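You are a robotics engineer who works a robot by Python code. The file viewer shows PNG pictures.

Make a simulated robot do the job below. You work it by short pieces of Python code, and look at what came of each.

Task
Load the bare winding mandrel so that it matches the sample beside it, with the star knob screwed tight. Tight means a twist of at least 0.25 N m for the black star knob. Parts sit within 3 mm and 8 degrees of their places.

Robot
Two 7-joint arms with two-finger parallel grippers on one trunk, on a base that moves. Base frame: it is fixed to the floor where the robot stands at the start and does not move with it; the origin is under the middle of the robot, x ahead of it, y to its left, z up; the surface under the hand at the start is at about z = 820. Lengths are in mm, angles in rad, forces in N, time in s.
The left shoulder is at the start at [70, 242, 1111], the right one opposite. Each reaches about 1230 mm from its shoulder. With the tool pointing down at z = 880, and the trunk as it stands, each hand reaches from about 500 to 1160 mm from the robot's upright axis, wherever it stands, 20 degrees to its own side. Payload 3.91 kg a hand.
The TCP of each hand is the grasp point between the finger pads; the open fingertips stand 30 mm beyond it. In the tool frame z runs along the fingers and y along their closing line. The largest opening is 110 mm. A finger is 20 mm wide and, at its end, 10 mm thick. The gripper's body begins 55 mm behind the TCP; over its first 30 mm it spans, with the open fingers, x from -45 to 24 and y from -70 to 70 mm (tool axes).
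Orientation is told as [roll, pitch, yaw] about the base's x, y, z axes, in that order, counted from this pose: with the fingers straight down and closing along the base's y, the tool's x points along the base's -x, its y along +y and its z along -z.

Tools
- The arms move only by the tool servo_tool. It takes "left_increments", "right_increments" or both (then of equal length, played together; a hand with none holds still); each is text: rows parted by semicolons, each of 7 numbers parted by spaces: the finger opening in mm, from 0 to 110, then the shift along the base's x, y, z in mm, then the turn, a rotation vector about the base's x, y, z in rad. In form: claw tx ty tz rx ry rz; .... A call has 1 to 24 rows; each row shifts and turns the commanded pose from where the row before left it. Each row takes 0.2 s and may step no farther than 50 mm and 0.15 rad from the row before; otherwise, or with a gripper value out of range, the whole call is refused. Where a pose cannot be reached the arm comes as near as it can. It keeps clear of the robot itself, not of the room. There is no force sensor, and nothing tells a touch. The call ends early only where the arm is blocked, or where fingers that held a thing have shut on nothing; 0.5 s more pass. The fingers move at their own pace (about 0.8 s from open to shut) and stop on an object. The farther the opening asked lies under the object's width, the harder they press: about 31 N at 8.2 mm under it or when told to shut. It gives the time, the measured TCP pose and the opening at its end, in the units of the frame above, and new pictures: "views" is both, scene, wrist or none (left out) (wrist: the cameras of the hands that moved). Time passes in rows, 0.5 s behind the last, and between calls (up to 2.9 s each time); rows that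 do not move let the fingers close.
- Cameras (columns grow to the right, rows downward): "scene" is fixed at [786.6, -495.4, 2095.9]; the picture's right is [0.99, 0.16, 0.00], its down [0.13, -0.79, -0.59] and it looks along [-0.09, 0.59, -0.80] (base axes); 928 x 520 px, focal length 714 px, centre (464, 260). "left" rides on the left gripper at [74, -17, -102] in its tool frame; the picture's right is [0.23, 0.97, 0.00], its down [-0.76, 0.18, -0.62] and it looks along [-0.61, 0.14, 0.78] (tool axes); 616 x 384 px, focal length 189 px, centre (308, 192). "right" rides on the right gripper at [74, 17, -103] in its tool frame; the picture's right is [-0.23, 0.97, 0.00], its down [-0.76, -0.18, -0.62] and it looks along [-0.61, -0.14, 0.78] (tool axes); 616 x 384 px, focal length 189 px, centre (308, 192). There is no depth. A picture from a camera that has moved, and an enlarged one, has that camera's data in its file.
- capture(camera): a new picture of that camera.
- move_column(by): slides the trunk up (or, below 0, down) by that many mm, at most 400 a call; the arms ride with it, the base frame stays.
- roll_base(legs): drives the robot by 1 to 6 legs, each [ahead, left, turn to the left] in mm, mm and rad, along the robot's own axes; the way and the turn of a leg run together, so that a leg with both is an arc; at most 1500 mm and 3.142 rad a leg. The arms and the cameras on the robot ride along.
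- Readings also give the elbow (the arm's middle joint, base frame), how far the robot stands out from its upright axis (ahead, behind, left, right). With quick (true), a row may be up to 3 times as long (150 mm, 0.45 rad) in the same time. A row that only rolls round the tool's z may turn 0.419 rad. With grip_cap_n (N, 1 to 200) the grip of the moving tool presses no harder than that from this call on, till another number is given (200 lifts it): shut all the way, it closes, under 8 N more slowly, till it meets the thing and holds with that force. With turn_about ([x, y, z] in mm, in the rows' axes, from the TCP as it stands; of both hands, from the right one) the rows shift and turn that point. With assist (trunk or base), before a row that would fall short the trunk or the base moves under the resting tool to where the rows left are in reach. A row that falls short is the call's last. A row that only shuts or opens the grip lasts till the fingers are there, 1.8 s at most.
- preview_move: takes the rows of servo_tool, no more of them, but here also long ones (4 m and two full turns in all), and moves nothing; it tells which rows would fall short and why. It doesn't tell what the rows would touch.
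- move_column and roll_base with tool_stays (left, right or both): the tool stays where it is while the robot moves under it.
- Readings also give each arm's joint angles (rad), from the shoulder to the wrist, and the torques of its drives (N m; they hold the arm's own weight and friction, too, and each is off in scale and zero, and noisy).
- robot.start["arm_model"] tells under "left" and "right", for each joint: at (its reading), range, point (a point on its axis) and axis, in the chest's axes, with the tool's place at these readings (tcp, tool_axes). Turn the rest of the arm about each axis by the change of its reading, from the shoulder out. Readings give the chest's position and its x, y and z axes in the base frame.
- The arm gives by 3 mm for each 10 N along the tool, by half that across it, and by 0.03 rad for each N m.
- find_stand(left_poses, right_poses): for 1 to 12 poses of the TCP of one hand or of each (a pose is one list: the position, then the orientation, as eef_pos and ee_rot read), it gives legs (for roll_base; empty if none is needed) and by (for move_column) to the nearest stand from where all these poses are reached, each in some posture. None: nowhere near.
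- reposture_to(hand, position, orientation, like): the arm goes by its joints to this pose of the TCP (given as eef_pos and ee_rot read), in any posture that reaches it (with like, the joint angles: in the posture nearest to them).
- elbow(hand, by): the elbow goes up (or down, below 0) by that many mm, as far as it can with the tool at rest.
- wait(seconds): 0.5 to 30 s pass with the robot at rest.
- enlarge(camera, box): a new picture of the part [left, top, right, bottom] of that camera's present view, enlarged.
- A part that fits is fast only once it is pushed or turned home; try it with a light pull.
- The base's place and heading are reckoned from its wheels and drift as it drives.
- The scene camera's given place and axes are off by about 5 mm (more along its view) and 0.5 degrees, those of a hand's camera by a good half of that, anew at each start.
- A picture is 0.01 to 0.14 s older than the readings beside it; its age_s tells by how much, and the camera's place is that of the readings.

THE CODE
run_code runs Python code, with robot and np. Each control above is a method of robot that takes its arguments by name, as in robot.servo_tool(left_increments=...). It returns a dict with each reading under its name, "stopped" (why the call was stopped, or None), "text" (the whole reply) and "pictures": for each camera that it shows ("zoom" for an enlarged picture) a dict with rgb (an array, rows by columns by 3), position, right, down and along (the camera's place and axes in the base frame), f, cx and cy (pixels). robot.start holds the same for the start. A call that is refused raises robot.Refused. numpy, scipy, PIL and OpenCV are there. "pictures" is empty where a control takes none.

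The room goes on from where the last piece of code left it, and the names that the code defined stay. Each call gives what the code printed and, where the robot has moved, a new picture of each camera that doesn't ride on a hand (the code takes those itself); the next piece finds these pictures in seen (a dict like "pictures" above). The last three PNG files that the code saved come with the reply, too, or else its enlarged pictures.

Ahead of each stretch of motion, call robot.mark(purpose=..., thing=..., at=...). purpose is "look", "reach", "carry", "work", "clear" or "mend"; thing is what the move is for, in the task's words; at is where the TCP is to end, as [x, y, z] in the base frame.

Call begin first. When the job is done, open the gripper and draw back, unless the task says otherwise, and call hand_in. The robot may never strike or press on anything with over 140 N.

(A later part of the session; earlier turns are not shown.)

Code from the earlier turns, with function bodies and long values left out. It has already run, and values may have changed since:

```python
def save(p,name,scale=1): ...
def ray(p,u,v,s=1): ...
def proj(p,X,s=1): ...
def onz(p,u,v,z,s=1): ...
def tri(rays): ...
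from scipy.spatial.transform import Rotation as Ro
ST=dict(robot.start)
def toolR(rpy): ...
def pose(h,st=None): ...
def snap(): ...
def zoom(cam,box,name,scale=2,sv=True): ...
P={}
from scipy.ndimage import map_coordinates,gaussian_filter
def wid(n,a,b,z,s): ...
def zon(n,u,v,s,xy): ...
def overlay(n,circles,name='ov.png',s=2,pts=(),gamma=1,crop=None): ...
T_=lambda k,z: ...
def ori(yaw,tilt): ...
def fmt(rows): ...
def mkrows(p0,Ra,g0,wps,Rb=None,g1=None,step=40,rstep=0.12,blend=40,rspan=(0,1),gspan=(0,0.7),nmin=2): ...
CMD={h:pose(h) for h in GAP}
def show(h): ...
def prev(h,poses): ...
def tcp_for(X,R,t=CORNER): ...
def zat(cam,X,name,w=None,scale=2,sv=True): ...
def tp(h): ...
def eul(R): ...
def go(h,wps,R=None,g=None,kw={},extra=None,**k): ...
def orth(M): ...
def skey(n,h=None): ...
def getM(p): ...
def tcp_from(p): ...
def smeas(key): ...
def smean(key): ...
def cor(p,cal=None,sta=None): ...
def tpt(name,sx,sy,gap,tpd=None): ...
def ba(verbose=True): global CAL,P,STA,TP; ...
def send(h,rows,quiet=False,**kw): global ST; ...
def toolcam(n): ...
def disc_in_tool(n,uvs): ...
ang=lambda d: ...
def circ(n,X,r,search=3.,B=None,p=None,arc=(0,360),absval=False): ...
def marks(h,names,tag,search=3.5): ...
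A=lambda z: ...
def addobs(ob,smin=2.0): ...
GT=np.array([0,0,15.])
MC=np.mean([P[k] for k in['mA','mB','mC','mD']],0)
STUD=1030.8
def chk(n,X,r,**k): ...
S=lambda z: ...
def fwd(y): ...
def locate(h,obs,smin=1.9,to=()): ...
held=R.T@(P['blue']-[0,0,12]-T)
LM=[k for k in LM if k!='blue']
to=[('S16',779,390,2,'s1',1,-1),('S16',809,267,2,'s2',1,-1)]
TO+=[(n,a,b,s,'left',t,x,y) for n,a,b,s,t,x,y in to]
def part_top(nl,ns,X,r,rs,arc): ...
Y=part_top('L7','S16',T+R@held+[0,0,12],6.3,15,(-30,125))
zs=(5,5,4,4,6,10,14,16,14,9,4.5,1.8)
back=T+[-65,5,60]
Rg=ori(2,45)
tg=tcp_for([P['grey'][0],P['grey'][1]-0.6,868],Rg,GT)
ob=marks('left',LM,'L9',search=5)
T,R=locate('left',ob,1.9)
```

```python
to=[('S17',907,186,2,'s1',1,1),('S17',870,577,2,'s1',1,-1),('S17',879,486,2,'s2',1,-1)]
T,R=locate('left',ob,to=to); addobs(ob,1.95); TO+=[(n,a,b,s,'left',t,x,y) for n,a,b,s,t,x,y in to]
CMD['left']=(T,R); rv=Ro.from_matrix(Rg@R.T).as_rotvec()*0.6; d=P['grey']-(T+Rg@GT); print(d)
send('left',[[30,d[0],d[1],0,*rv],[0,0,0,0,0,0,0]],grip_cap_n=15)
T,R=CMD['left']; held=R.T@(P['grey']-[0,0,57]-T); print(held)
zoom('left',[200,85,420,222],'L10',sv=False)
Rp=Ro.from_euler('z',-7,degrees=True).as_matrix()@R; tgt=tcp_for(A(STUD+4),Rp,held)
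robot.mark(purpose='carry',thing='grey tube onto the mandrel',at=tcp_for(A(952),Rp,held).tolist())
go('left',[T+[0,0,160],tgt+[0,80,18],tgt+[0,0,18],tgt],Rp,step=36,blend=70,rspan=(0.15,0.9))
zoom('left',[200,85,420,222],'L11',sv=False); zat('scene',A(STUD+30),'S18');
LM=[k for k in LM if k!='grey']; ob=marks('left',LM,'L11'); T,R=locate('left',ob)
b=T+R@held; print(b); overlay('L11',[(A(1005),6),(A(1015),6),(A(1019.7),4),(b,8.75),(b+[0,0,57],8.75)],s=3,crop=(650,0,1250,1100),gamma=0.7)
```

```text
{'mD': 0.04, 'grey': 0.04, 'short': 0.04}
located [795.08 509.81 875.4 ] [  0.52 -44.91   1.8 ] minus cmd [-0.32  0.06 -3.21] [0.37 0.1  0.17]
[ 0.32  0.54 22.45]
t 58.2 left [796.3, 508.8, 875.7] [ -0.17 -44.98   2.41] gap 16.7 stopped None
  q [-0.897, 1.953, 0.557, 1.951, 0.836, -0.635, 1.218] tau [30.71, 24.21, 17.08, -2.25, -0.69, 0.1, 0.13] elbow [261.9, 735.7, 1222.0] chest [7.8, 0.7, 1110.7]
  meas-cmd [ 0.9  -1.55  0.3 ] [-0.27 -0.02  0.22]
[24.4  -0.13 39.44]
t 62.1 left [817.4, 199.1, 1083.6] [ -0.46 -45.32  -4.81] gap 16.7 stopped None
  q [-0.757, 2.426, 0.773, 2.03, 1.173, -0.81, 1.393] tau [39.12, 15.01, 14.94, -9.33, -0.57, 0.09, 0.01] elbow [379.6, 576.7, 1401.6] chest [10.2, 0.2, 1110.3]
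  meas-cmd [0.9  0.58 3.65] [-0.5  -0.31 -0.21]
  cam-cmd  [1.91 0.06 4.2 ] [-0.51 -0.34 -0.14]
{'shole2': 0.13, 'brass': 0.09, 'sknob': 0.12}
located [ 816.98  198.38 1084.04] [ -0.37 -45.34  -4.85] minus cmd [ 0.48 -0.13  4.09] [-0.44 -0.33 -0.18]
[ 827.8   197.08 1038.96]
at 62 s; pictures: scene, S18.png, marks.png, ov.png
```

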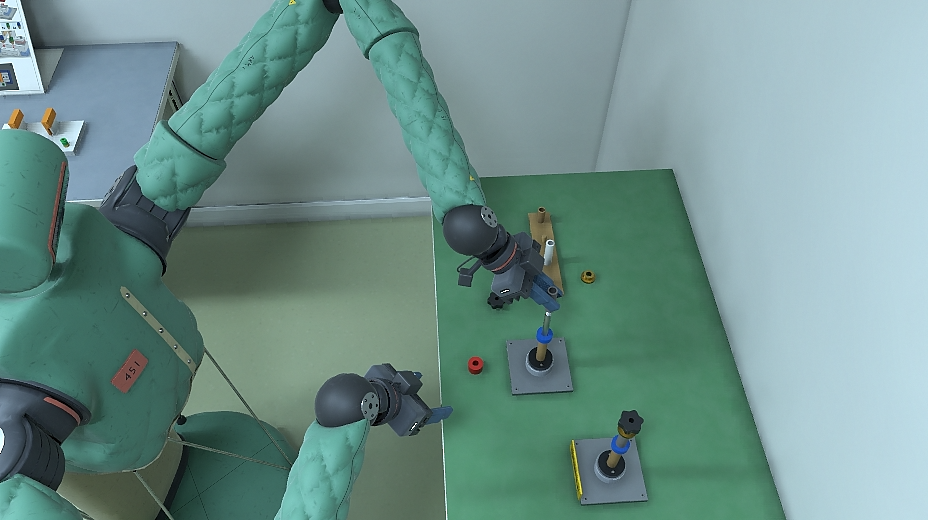

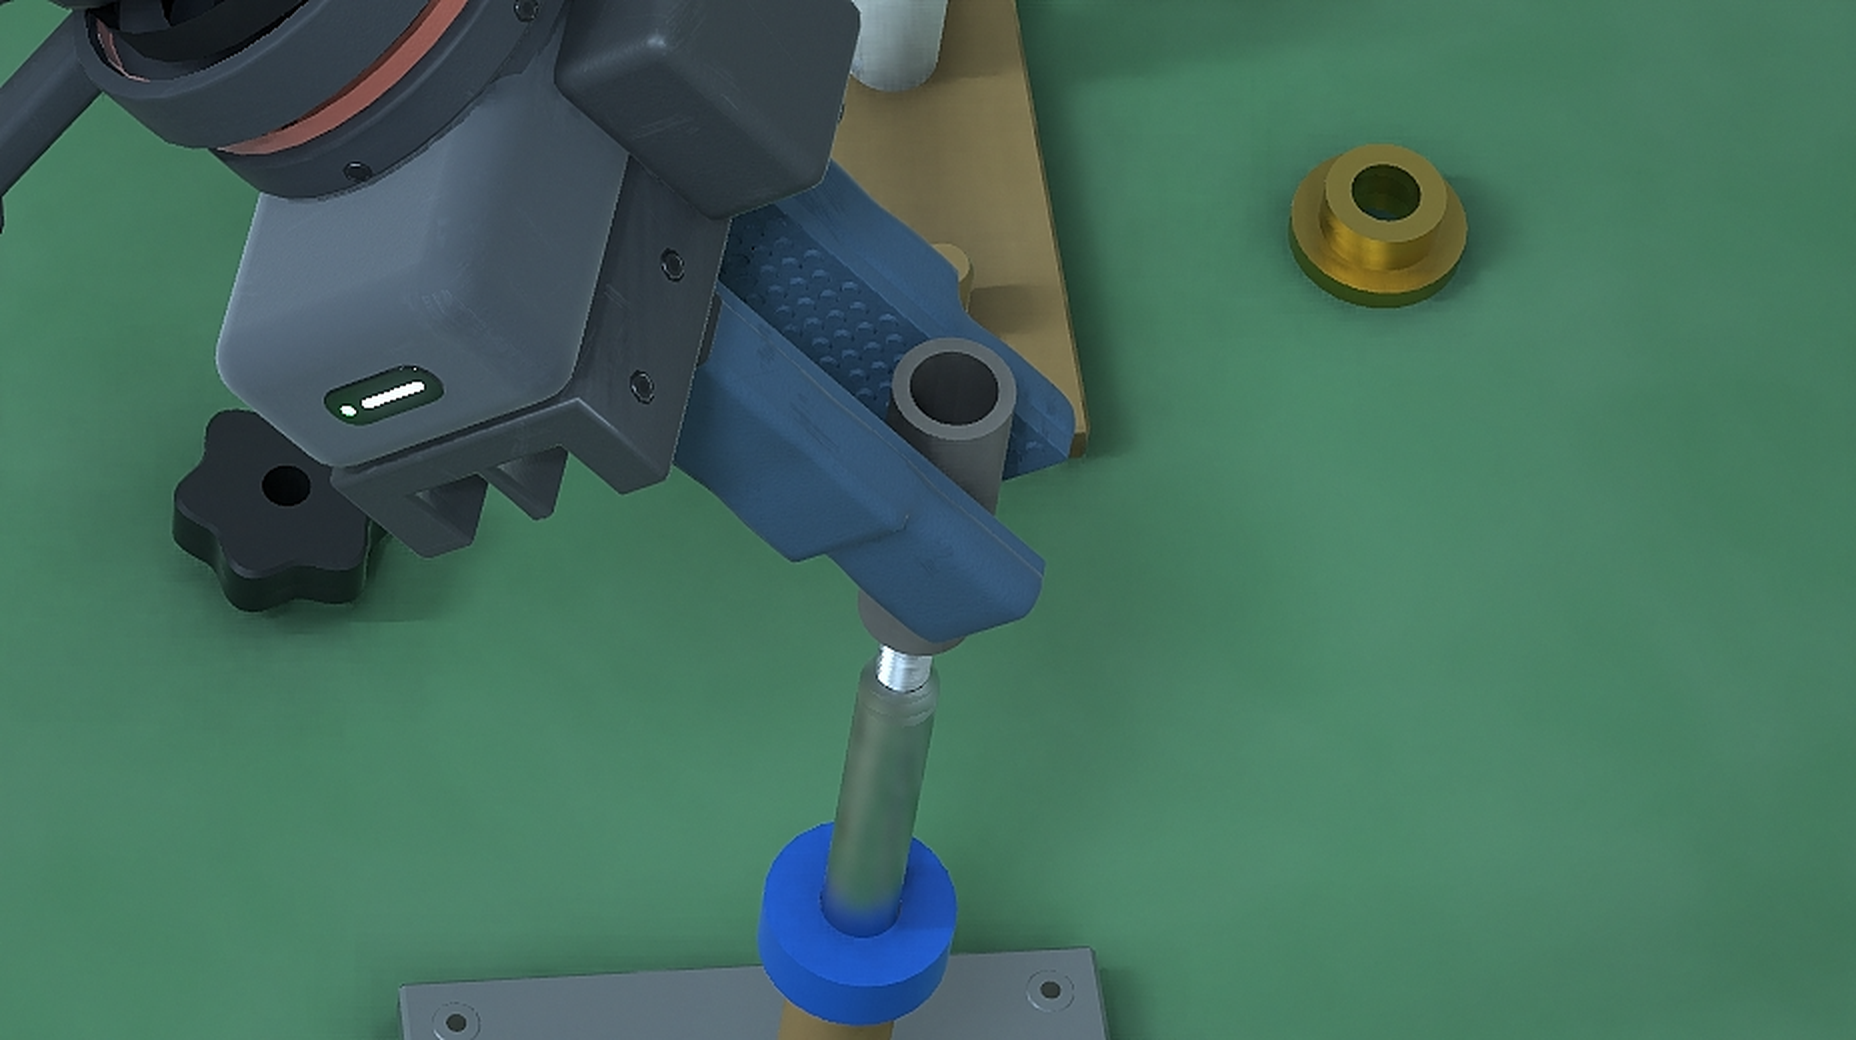

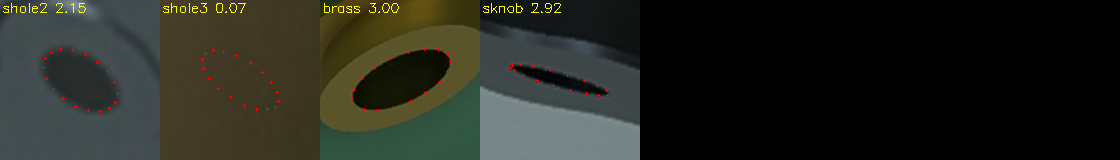

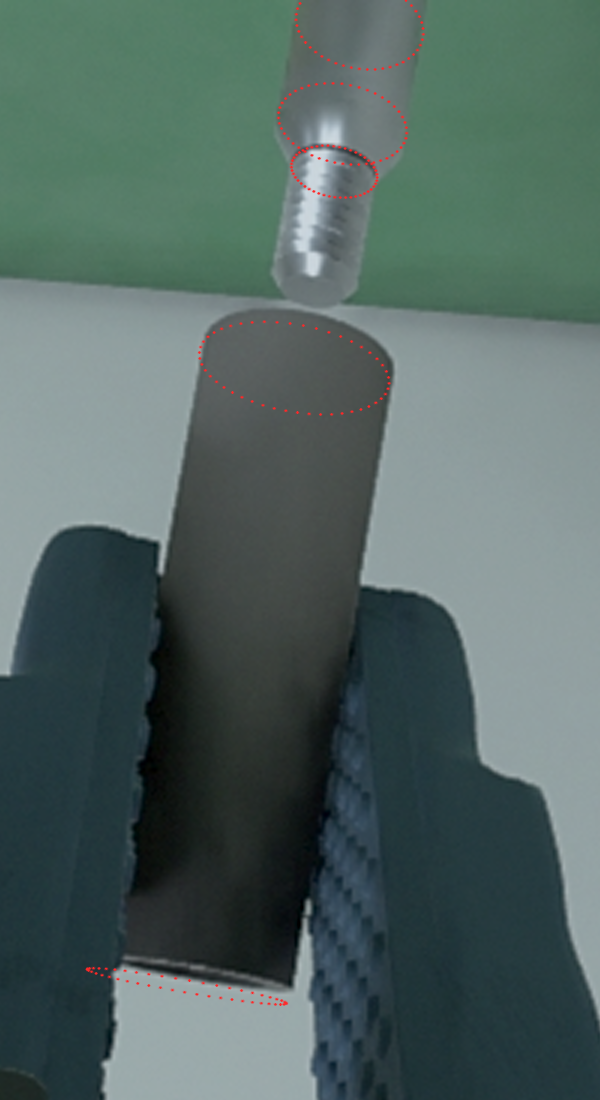

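```python
b2=np.array([b[0],MC[1],1037.85]); t1=chk('S18',b2+[0,0,57],6.3); b1=chk('S18',b2,8.75,arc=(185,320),absval=True); print(t1,b1,MC)
zat('right',A(1030),'R18',scale=1);
```

```text
S18 seen-model [-0.51 -0.41  0.  ] score 2.95
S18 seen-model [-0.15 -0.56  0.  ] score 1.99
[ 827.29  197.18 1094.85] [ 827.65  197.03 1037.85] [827.06 197.59 830.4 ]
at 62 s; pictures: R18.png
```

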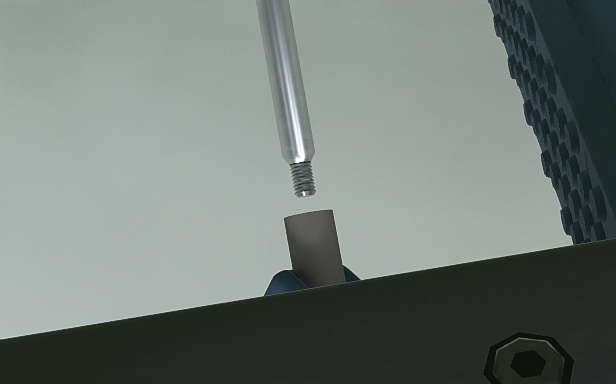

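```python
CMD['left']=(T,R)
zs=(6,5,5,5,8,12,14,12,7.5,3.5,1.5); print(sum(zs)+5)
send('left',[[0,-0.35,0,-5,0.0025,0.005,0]]+[[0,0,0,-z,0,0,0] for z in zs])
zoom('left',[200,85,420,222],'L12',scale=1.5); zat('right',A(975),'R19',w=120,scale=1.5);
```

```text
84.5
t 64.7 left [816.0, 198.1, 998.3] [  0.   -44.81  -4.93] gap 16.7 stopped None
  q [-0.885, 2.429, 0.759, 2.047, 0.983, -0.806, 1.527] tau [37.99, 13.96, 14.0, -5.62, -0.36, 0.25, -0.26] elbow [417.1, 579.7, 1361.3] chest [9.5, 0.2, 1111.7]
  meas-cmd [-0.63 -0.28 -1.24] [0.16 0.22 0.18]
at 65 s; pictures: scene, L12.png, R19.png
```

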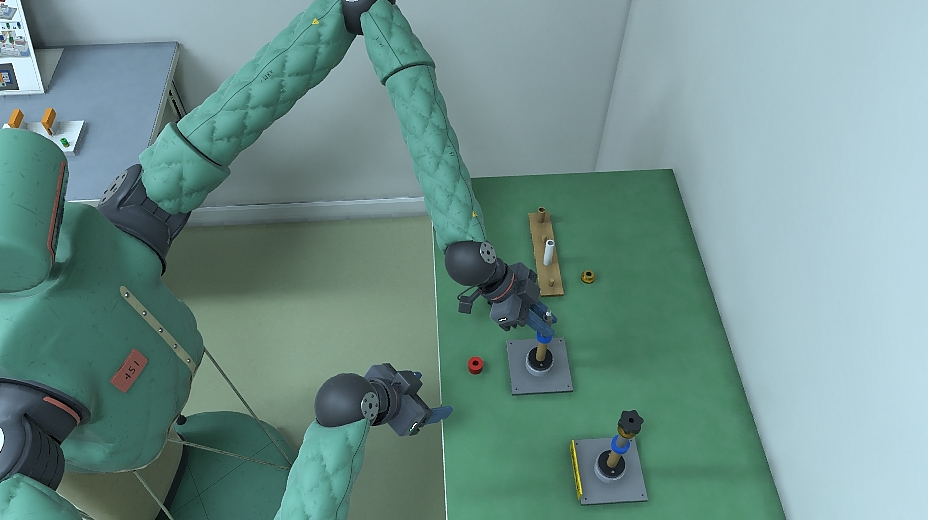

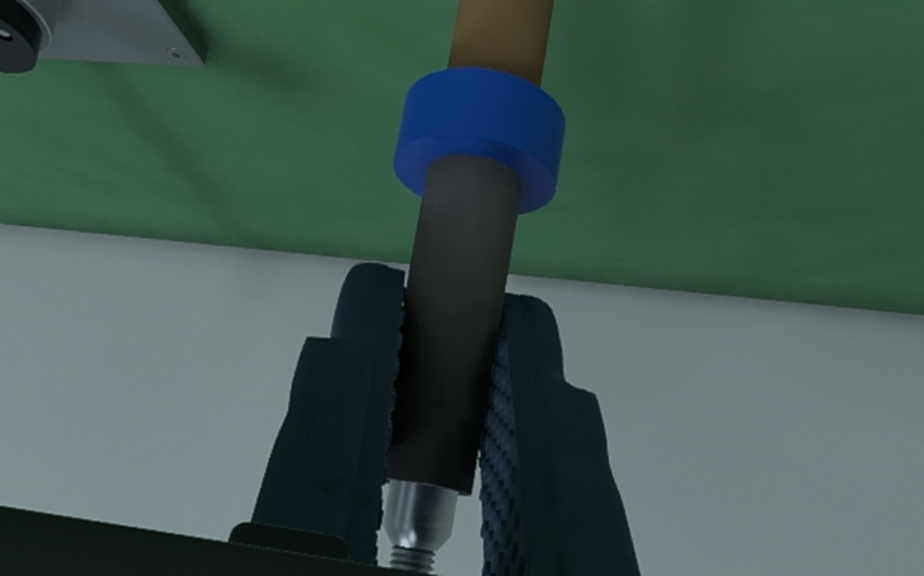

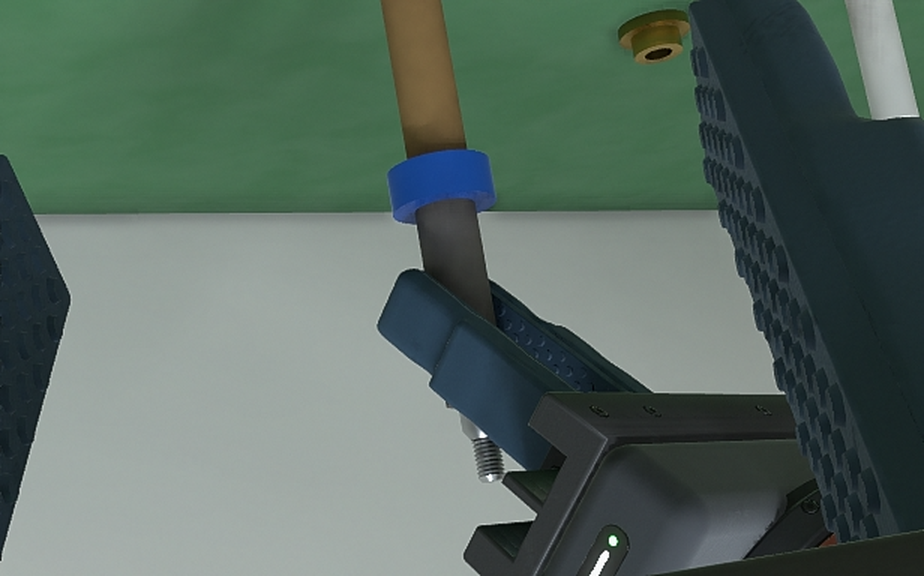

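```python
T,R=CMD['left']; back=T+[-35,5,95]
robot.mark(purpose='clear',thing='grey tube',at=back.tolist())
send('left',[[44,0,0,0,0,0,0]],quiet=True)
Rg=ori(-5,0); tg=np.array([P['brass'][0],P['brass'][1],861.])
robot.mark(purpose='reach',thing='brass collar',at=[tg[0],tg[1],855])
go('left',[back,tg+[0,0,170],tg],Rg,44,step=36,blend=80,rspan=(0.15,0.85))
zoom('left',[235,115,385,208],'L13',scale=1.5); zat('scene',P['brass']+[-20,0,50],'S20')
ob=marks('left',LM,'L13',search=5); T,R=locate('left',ob,1.9); print(T+R@[0,0,30],P['brass'])
```

```text
t 70.2 left [913.9, 432.3, 859.7] [ 0.29  0.29 -4.98] gap 43.6 stopped None
  q [-1.136, 2.438, 0.696, 1.363, 2.049, -1.107, 0.314] tau [49.47, 13.34, 12.74, -9.14, -0.11, -0.23, -0.12] elbow [469.8, 574.3, 1267.2] chest [11.1, 0.8, 1112.1]
  meas-cmd [ 2.51 -0.42 -1.3 ] [0.31 0.26 0.01]
  cam-cmd  [ 1.45 -1.88  0.09] [0.44 0.15 0.04]
{'brass': 0.04}
located [912.67 431.56 859.97] [ 0.35  0.24 -4.97] minus cmd [ 1.28 -1.16 -1.03] [0.37 0.21 0.03]
[912.56 431.76 829.97] [911.39 432.72 834.16]
at 70 s; pictures: scene, L13.png, S20.png, marks.png
```

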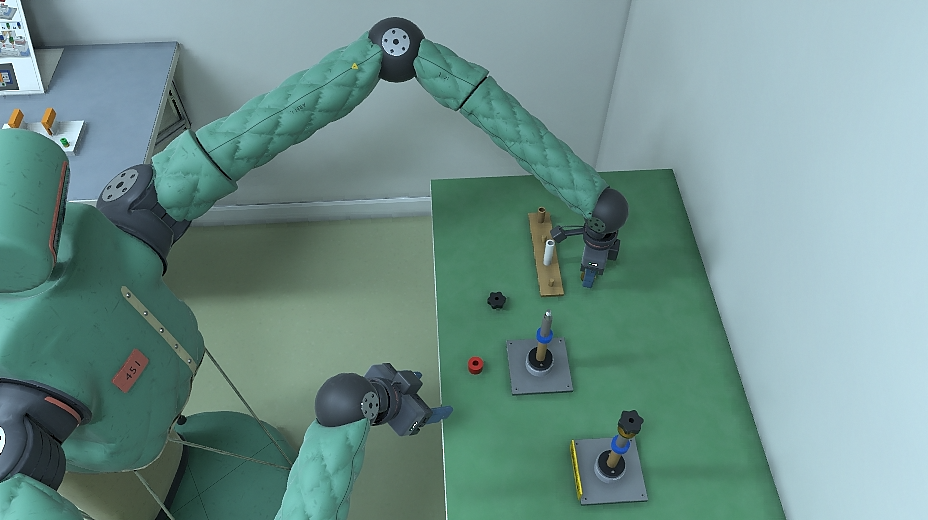

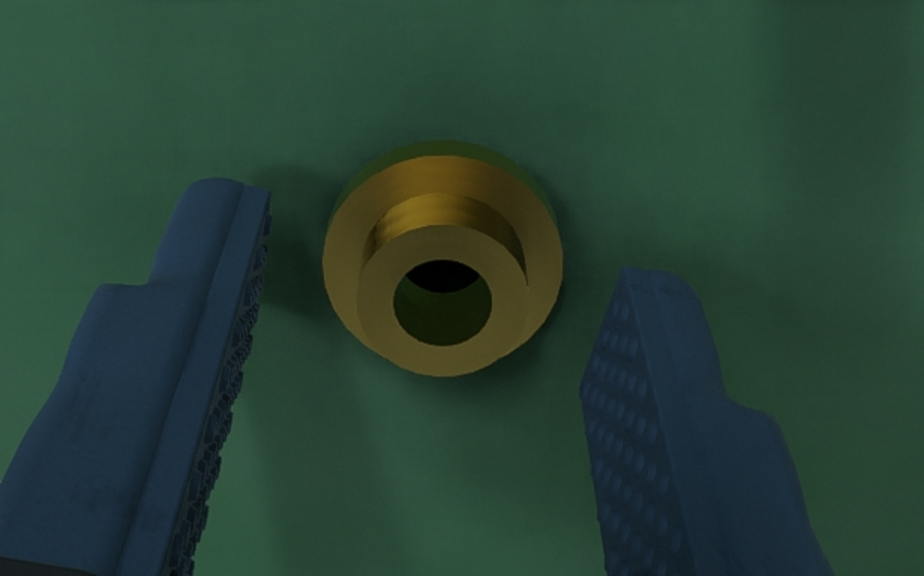

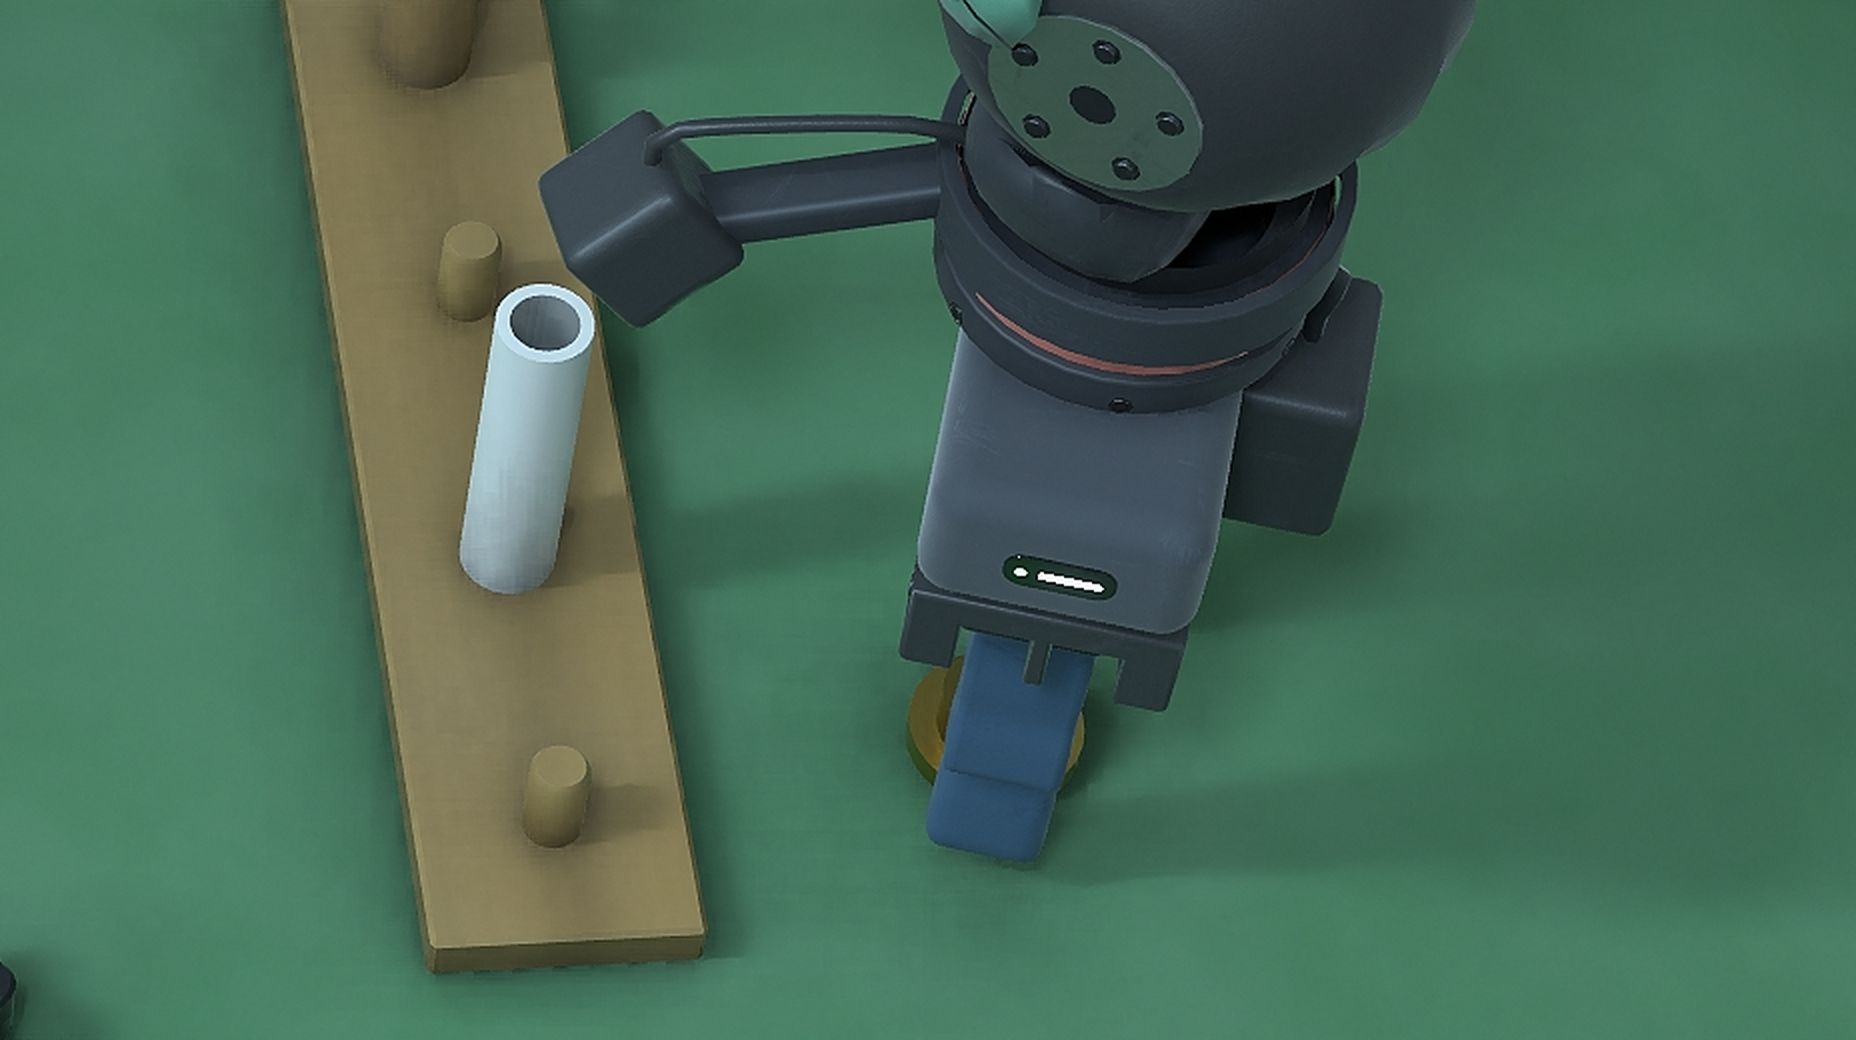

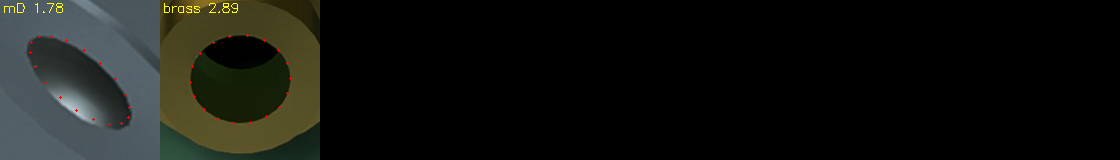

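```python
T,R=locate('left',ob,1.7); print(T+R@[0,0,30],P['brass'])
overlay('L13',[(P['brass'],11),(P['brass']-[0,0,10],16),(P['brass']-[0,0,14],16)],s=3,crop=(600,250,1200,800),gamma=0.7)
overlay('L1_fing',[(P['brass'],11),(P['brass']-[0,0,10],16),(P['brass']-[0,0,14],16)],'b.png',s=4,crop=(1480,140,2040,540),gamma=0.7)
```

```text
{'mD': 0.02, 'brass': 0.06}
located [912.75 431.57 859.87] [ 0.35  0.24 -4.95] minus cmd [ 1.36 -1.15 -1.13] [0.37 0.21 0.05]
[912.64 431.76 829.87] [911.39 432.72 834.16]
at 70 s; pictures: ov.png, b.png
```

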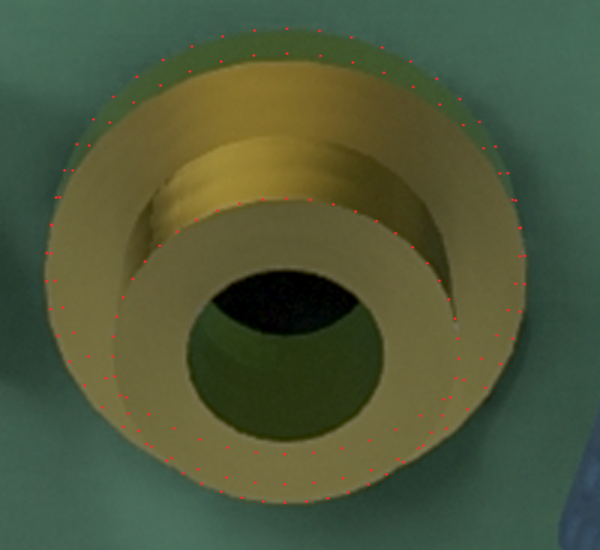

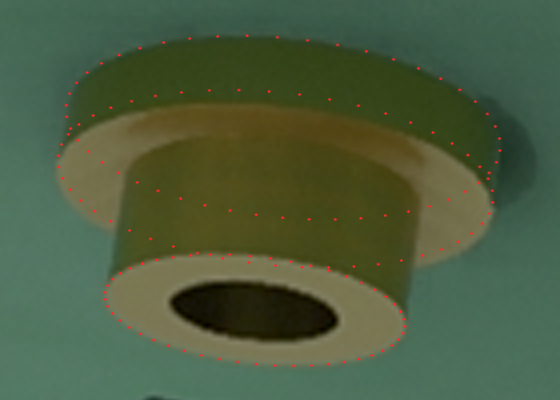

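```python
CMD['left']=(T,R); rv=Ro.from_matrix(Rg@R.T).as_rotvec()*0.5
send('left',[[44,-1.3,1.0,-4.2,*rv],[38,0,0,0,0,0,0],[0,0,0,0,0,0,0]],grip_cap_n=15)
zoom('left',[235,115,385,208],'L14',scale=1.5)
ob=marks('left',['mD','brass'],'L14'); T1,R1=locate('left',ob,1.6); print(T1+R1@[0,0,30])
if 19<ST['left_finger_gap']<23:
    T,R=CMD['left']=(T1,R1); held=R.T@(P['brass']-[0,0,14]-T); print(held)
    tgt=tcp_for(A(STUD+4),R,held)
    robot.mark(purpose='carry',thing='brass collar onto the mandrel',at=tcp_for(A(1009),R,held).tolist())
    rows=np.r_[[[0,0,0,2,0,0,0],[0,0,0,4,0,0,0]],mkrows(T+[0,0,6],R,0,[T+[0,0,140],tgt+[25,70,18],tgt+[0,0,18],tgt],R,0,step=34,blend=70)]
    send('left',rows); Rgr=R
    zoom('left',[235,115,385,208],'L15',scale=1.5); zat('right',A(1030),'R20',scale=2)
```

```text
t 71.9 left [911.7, 433.2, 855.3] [ 0.    0.17 -5.04] gap 20.9 stopped None
  q [-1.143, 2.433, 0.698, 1.363, 2.053, -1.101, 0.309] tau [50.3, 12.2, 14.1, -8.64, -0.37, -0.33, -0.1] elbow [469.1, 572.6, 1265.6] chest [11.0, 0.8, 1112.1]
  meas-cmd [ 0.25  0.63 -0.37] [-0.17  0.07 -0.07]
{'mD': 0.08, 'brass': 0.09}
located [911.4  432.75 855.32] [-0.03  0.19 -5.  ] minus cmd [-0.05  0.18 -0.35] [-0.19  0.09 -0.02]
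[911.3  432.74 825.32]
[-0.11 -0.01 35.16]
t 76.3 left [827.1, 197.4, 1070.4] [ 0.11  0.17 -5.04] gap 20.9 stopped None
  q [-0.904, 2.548, 0.892, 1.644, 2.103, -1.304, 0.703] tau [46.49, 9.4, 15.13, -9.6, -0.1, -0.2, -0.12] elbow [450.0, 519.9, 1378.4] chest [10.4, 0.1, 1110.1]
  meas-cmd [ 0.02 -0.21  0.43] [ 0.14 -0.03 -0.04]
at 76 s; pictures: scene, marks.png, L15.png, R20.png
```

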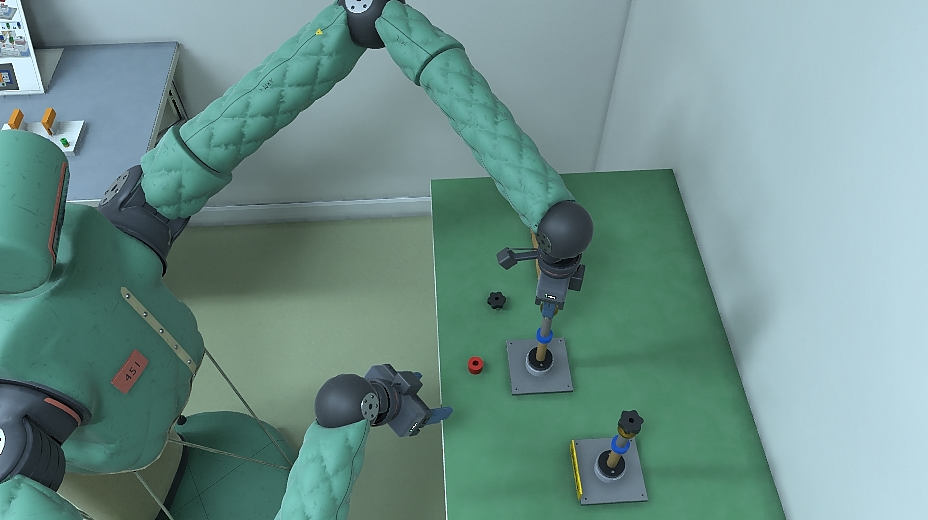

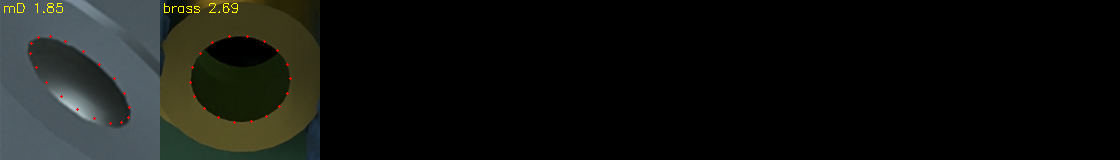

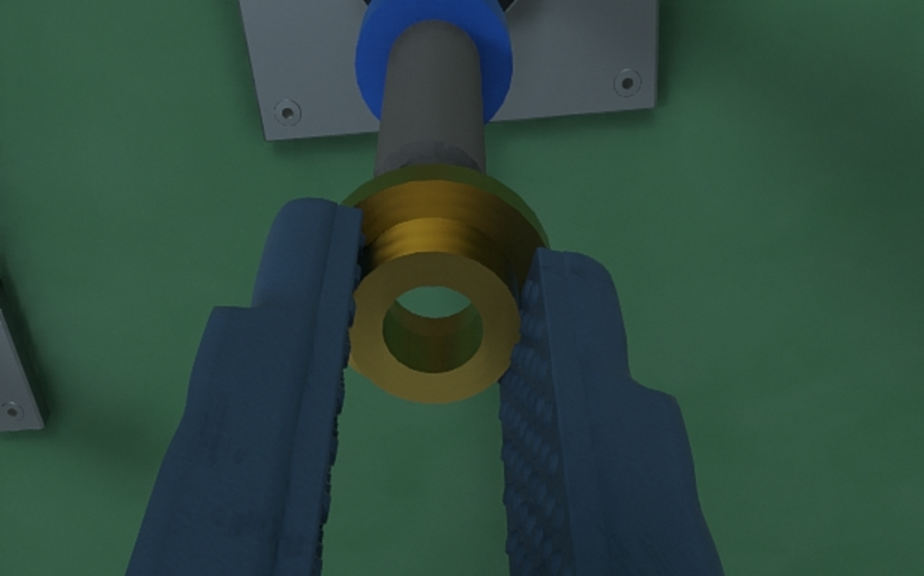

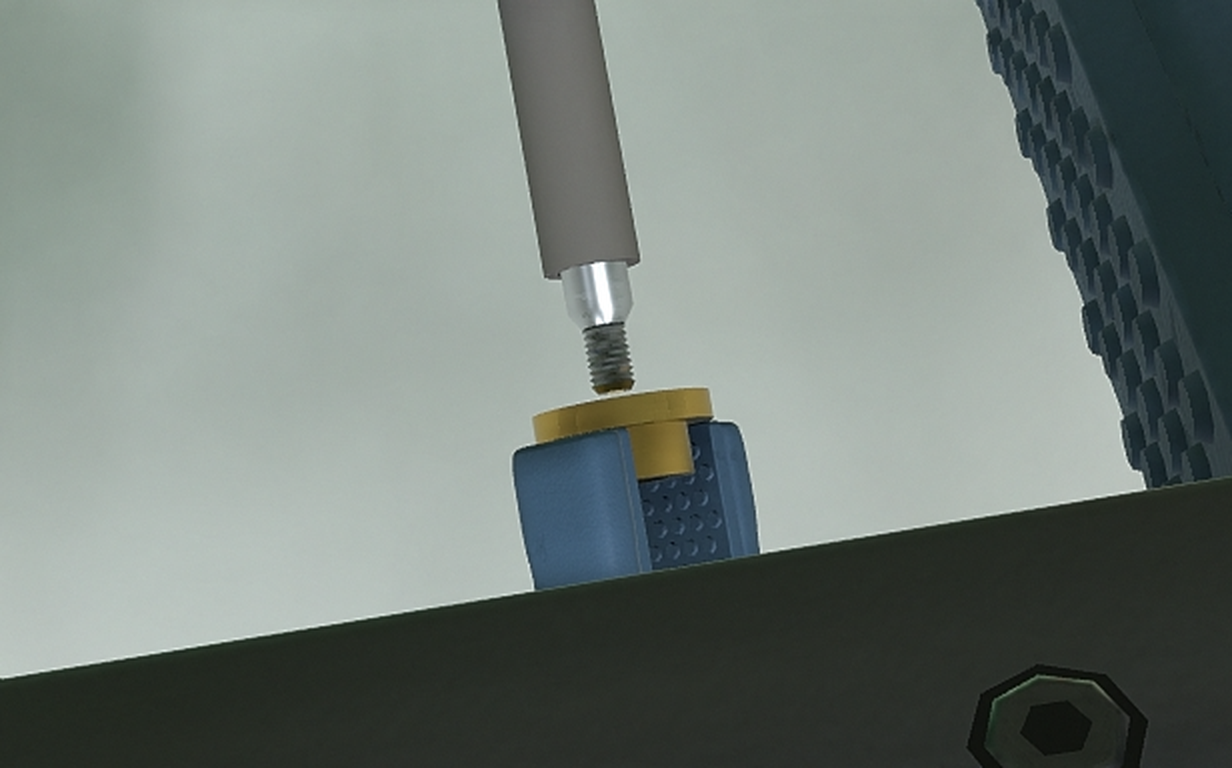

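```python
LM=[k for k in LM if k!='brass']; ob=marks('left',LM,'L15'); T,R=locate('left',ob,2.0); addobs(ob,2.1)
b=T+R@held; print(b,MC); chk('L15',b+[0,0,14],6.3)
def rloc(tag):
    o=marks('right',['mA','mB','mC','shole2','shole3','short','red'],tag); return locate('right',o,2.0)
rloc('R20'); overlay('R20',[(A(1009),8.75),(A(1019.7),4),(A(STUD),3),(b,16)],s=4,crop=(950,450,1550,950))
```

```text
{'mA': 0.22, 'mC': 0.1, 'mD': 0.06, 'shole': 0.11, 'shole2': 0.13, 'white': 0.05, 'short': 0.02, 'knob': 0.05}
located [ 827.11  198.44 1069.26] [ 0.06  0.18 -5.03] minus cmd [ 0.03  0.83 -0.7 ] [ 0.09 -0.02 -0.03]
[ 827.11  198.47 1034.1 ] [827.06 197.59 830.4 ]
L15 seen-model [ 0.13 -0.02  0.  ] score 1.11
{'mA': 0.04, 'mB': 0.04, 'mC': 0.08, 'shole2': 0.05, 'shole3': 0.11, 'short': 0.02, 'red': 0.03}
located [ 640.4    -5.1  1040.07] [ -0.22 -41.87  49.85] minus cmd [ 0.4  -0.1   0.07] [-0.2  -0.04 -0.3 ]
at 76 s; pictures: marks.png, ov.png
```

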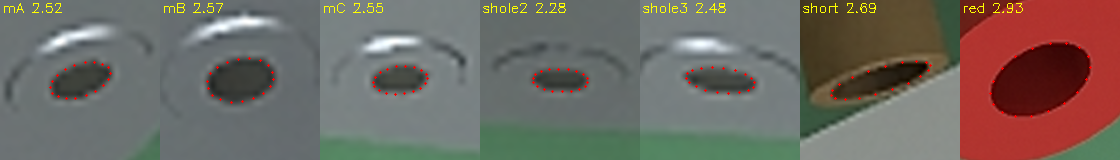

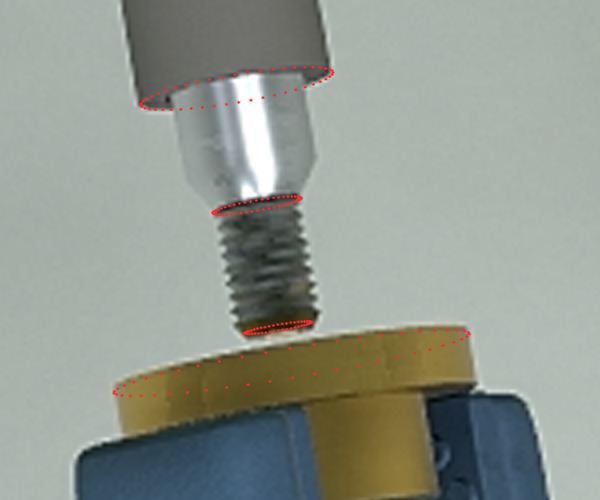

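```python
CMD['left']=(T,R)
zs=(5,5,4,4,3,1.8); print(sum(zs)+2)
send('left',[[0,-0.1,-0.8,-2,0,0,0]]+[[0,0,0,-z,0,0,0] for z in zs])
zat('right',A(1020),'R21',scale=1.5)
# lobes of the knob, from the first scene picture
p=cor('mid'); g=np.asarray(p['rgb'],float); gr=g[...,1]-g[...,2]
th=np.radians(np.arange(10,190,2)); rr=np.arange(12,23,0.05); prof=[]
for a in th:
    uv=proj(p,P['knob']-[0,0,0.5]+np.outer(rr,[np.cos(a),np.sin(a),0]))-0.5; v=map_coordinates(gaussian_filter(g[...,1],0.6),[uv[:,1],uv[:,0]],order=1); prof.append(rr[np.argmax(np.gradient(v))])
prof=np.array(prof); co=np.linalg.lstsq(np.c_[np.ones_like(th),np.cos(6*th),np.sin(6*th)],prof,rcond=None)[0]
LOBE=np.degrees(np.arctan2(co[2],co[1]))/6; print(co,LOBE,prof.max(),prof.min())
rel=th-np.radians(LOBE); yy=prof*np.sin(rel); xx=prof*np.cos(rel); print(np.c_[xx,yy][(abs(xx)<12)][::2].T)
```

```text
24.8
t 78.1 left [827.9, 196.2, 1044.8] [ 0.    0.4  -5.04] gap 20.9 stopped None
  q [-0.927, 2.552, 0.88, 1.651, 2.091, -1.274, 0.709] tau [46.69, 10.76, 16.65, -11.52, -0.79, 0.23, -0.07] elbow [457.2, 518.7, 1373.6] chest [10.2, 0.7, 1110.8]
  meas-cmd [ 0.89 -1.44  0.34] [-0.04  0.23 -0.01]
[17.66 -0.19  1.95] 15.909285632593923 19.950000000000113 15.300000000000047
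[[ 11.93  11.32  10.33   9.1    7.82   6.2    4.8    3.55   2.24   1.08  -0.02  -1.1   -2.26  -3.59  -4.79  -6.32  -7.78  -9.18 -10.36 -11.37]
 [ 14.27  15.63  16.6   17.19  17.64  17.11  16.83  16.83  16.1   15.81  15.5   15.36  15.89  16.77  16.62  17.28  17.39  17.2   16.52  15.6 ]]
at 78 s; pictures: scene, R21.png
```

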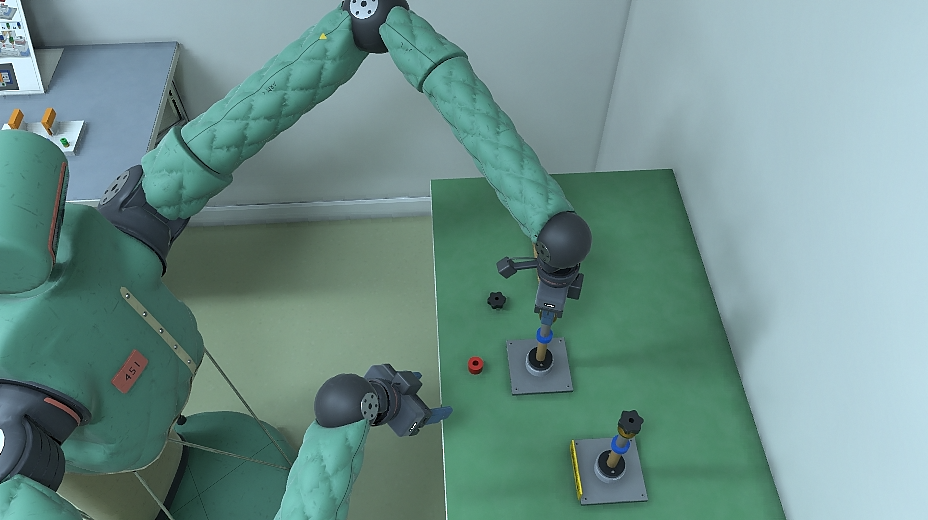

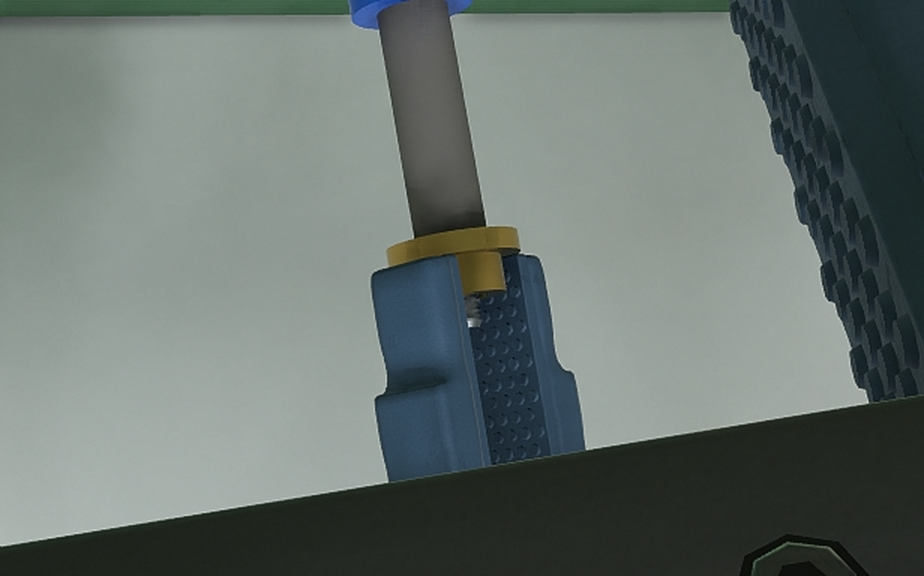

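```python
T,R=CMD['left']; back=T+[0,0,55]
Rg=ori(75.9,0); tg=np.array([P['knob'][0],P['knob'][1],860.])
prev('left',[(back,R),(tg+[0,0,150],Rg),(tg,Rg),(tg+[0,0,200],Rg),(A(1066),ori(110,0)),(A(1066),ori(-40,0)),(A(1066),ori(-190,0))])
robot.mark(purpose='clear',thing='brass collar',at=back.tolist())
send('left',[[56,0,0,0,0,0,0]],quiet=True)
robot.mark(purpose='reach',thing='black star knob',at=[tg[0],tg[1],856])
go('left',[back,tg+[0,0,190],tg],Rg,56,step=34,rstep=0.14,blend=60,rspan=(0.08,0.92))
zoom('left',[235,115,385,208],'L16',scale=1.5)
ob=marks('left',LM,'L16',search=5); T,R=locate('left',ob,1.9); print(T+R@[0,0,30],P['knob'])
```

```text
every row is in reach
t 83.0 left [724.6, 331.6, 860.4] [ 0.23  0.23 75.86] gap 55.8 stopped None
  q [-0.867, 2.407, 0.483, 1.932, 1.93, -0.908, 2.114] tau [39.8, 16.11, 13.48, -6.33, 0.05, -0.38, -0.06] elbow [406.8, 592.5, 1353.2] chest [10.9, 0.2, 1111.4]
  meas-cmd [ 1.49 -0.71  0.4 ] [-0.17  0.28 -0.04]
  cam-cmd  [ 2.16 -1.01  0.85] [-0.03  0.09 -0.11]
{'mD': 0.03, 'knob': 0.07}
located [723.88 331.72 860.91] [ 0.17  0.14 75.8 ] minus cmd [ 0.77 -0.59  0.91] [-0.1  0.2 -0.1]
[723.78 331.67 830.91] [723.11 332.31 841.06]
at 83 s; pictures: scene, L16.png, marks.png
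```

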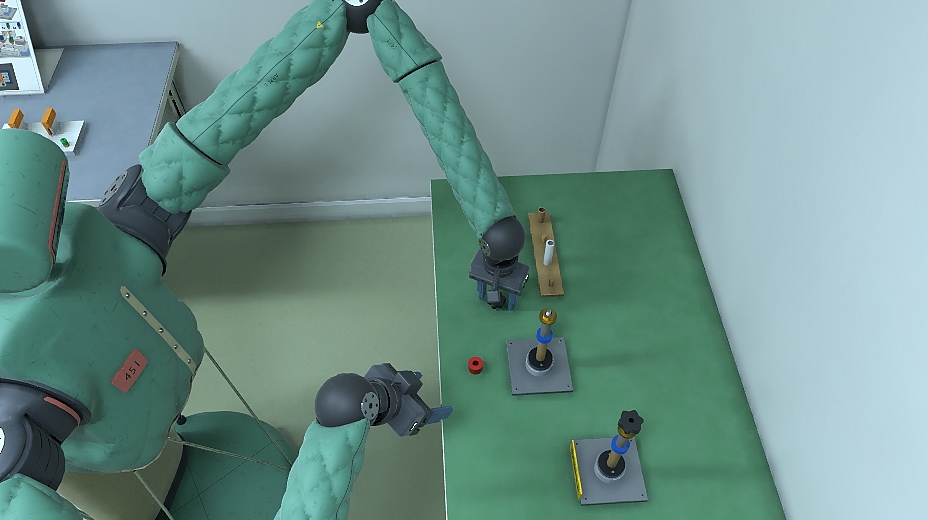

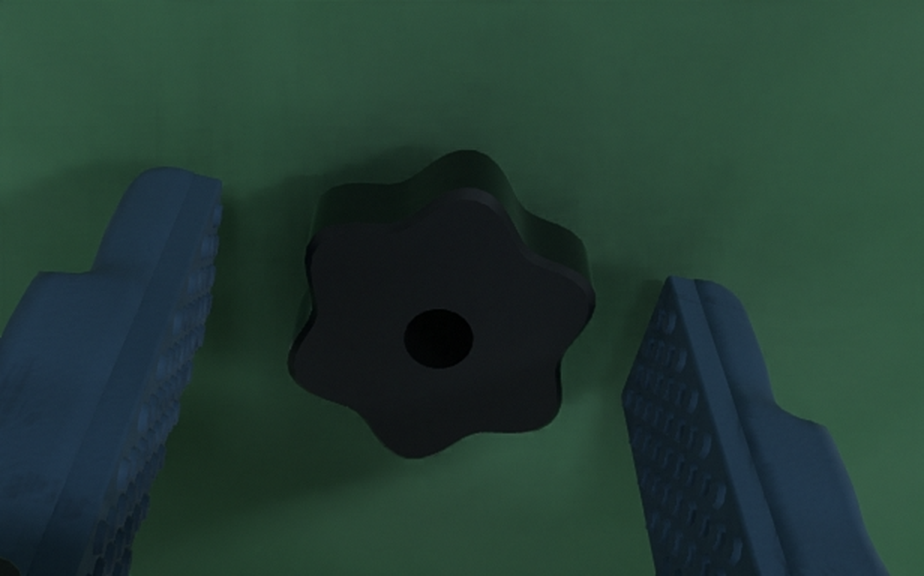

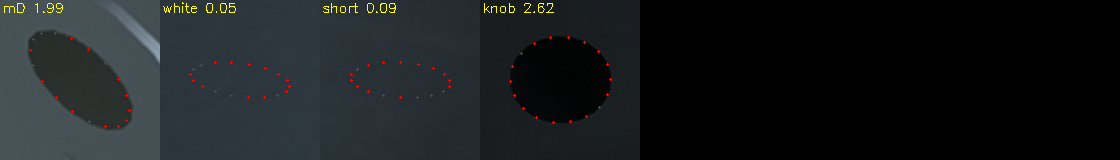

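```python
CMD['left']=(T,R); rv=Ro.from_matrix(Rg@R.T).as_rotvec()*0.5
send('left',[[50,-0.7,0.6,-4.4,*rv],[44,0,0,0,0,0,0],[0,0,0,0,0,0,0]],grip_cap_n=18)
zoom('left',[235,115,385,208],'L17',scale=1.5)
ob=marks('left',['mD','knob'],'L17'); T,R=locate('left',ob,1.6); print(R.T@(P['knob']-T))
zat('right',P['knob'],'R22',scale=1.5);
```

```text
t 84.6 left [721.7, 331.0, 856.1] [ 0.11  0.   75.8 ] gap 36.5 stopped None
  q [-0.873, 2.409, 0.48, 1.936, 1.922, -0.899, 2.119] tau [38.5, 15.73, 11.64, -6.91, -0.23, -0.13, 0.08] elbow [408.6, 593.1, 1350.1] chest [10.9, 0.1, 1111.4]
  meas-cmd [-1.48 -1.32 -0.41] [ 0.08  0.01 -0.05]
{'mD': 0.16, 'knob': 0.22}
located [722.94 332.09 855.49] [ 0.25 -0.05 75.72] minus cmd [-0.24 -0.24 -1.02] [ 0.16  0.13 -0.13]
[-0.25 -0.18 14.43]
at 85 s; pictures: scene, L17.png, marks.png, R22.png
```

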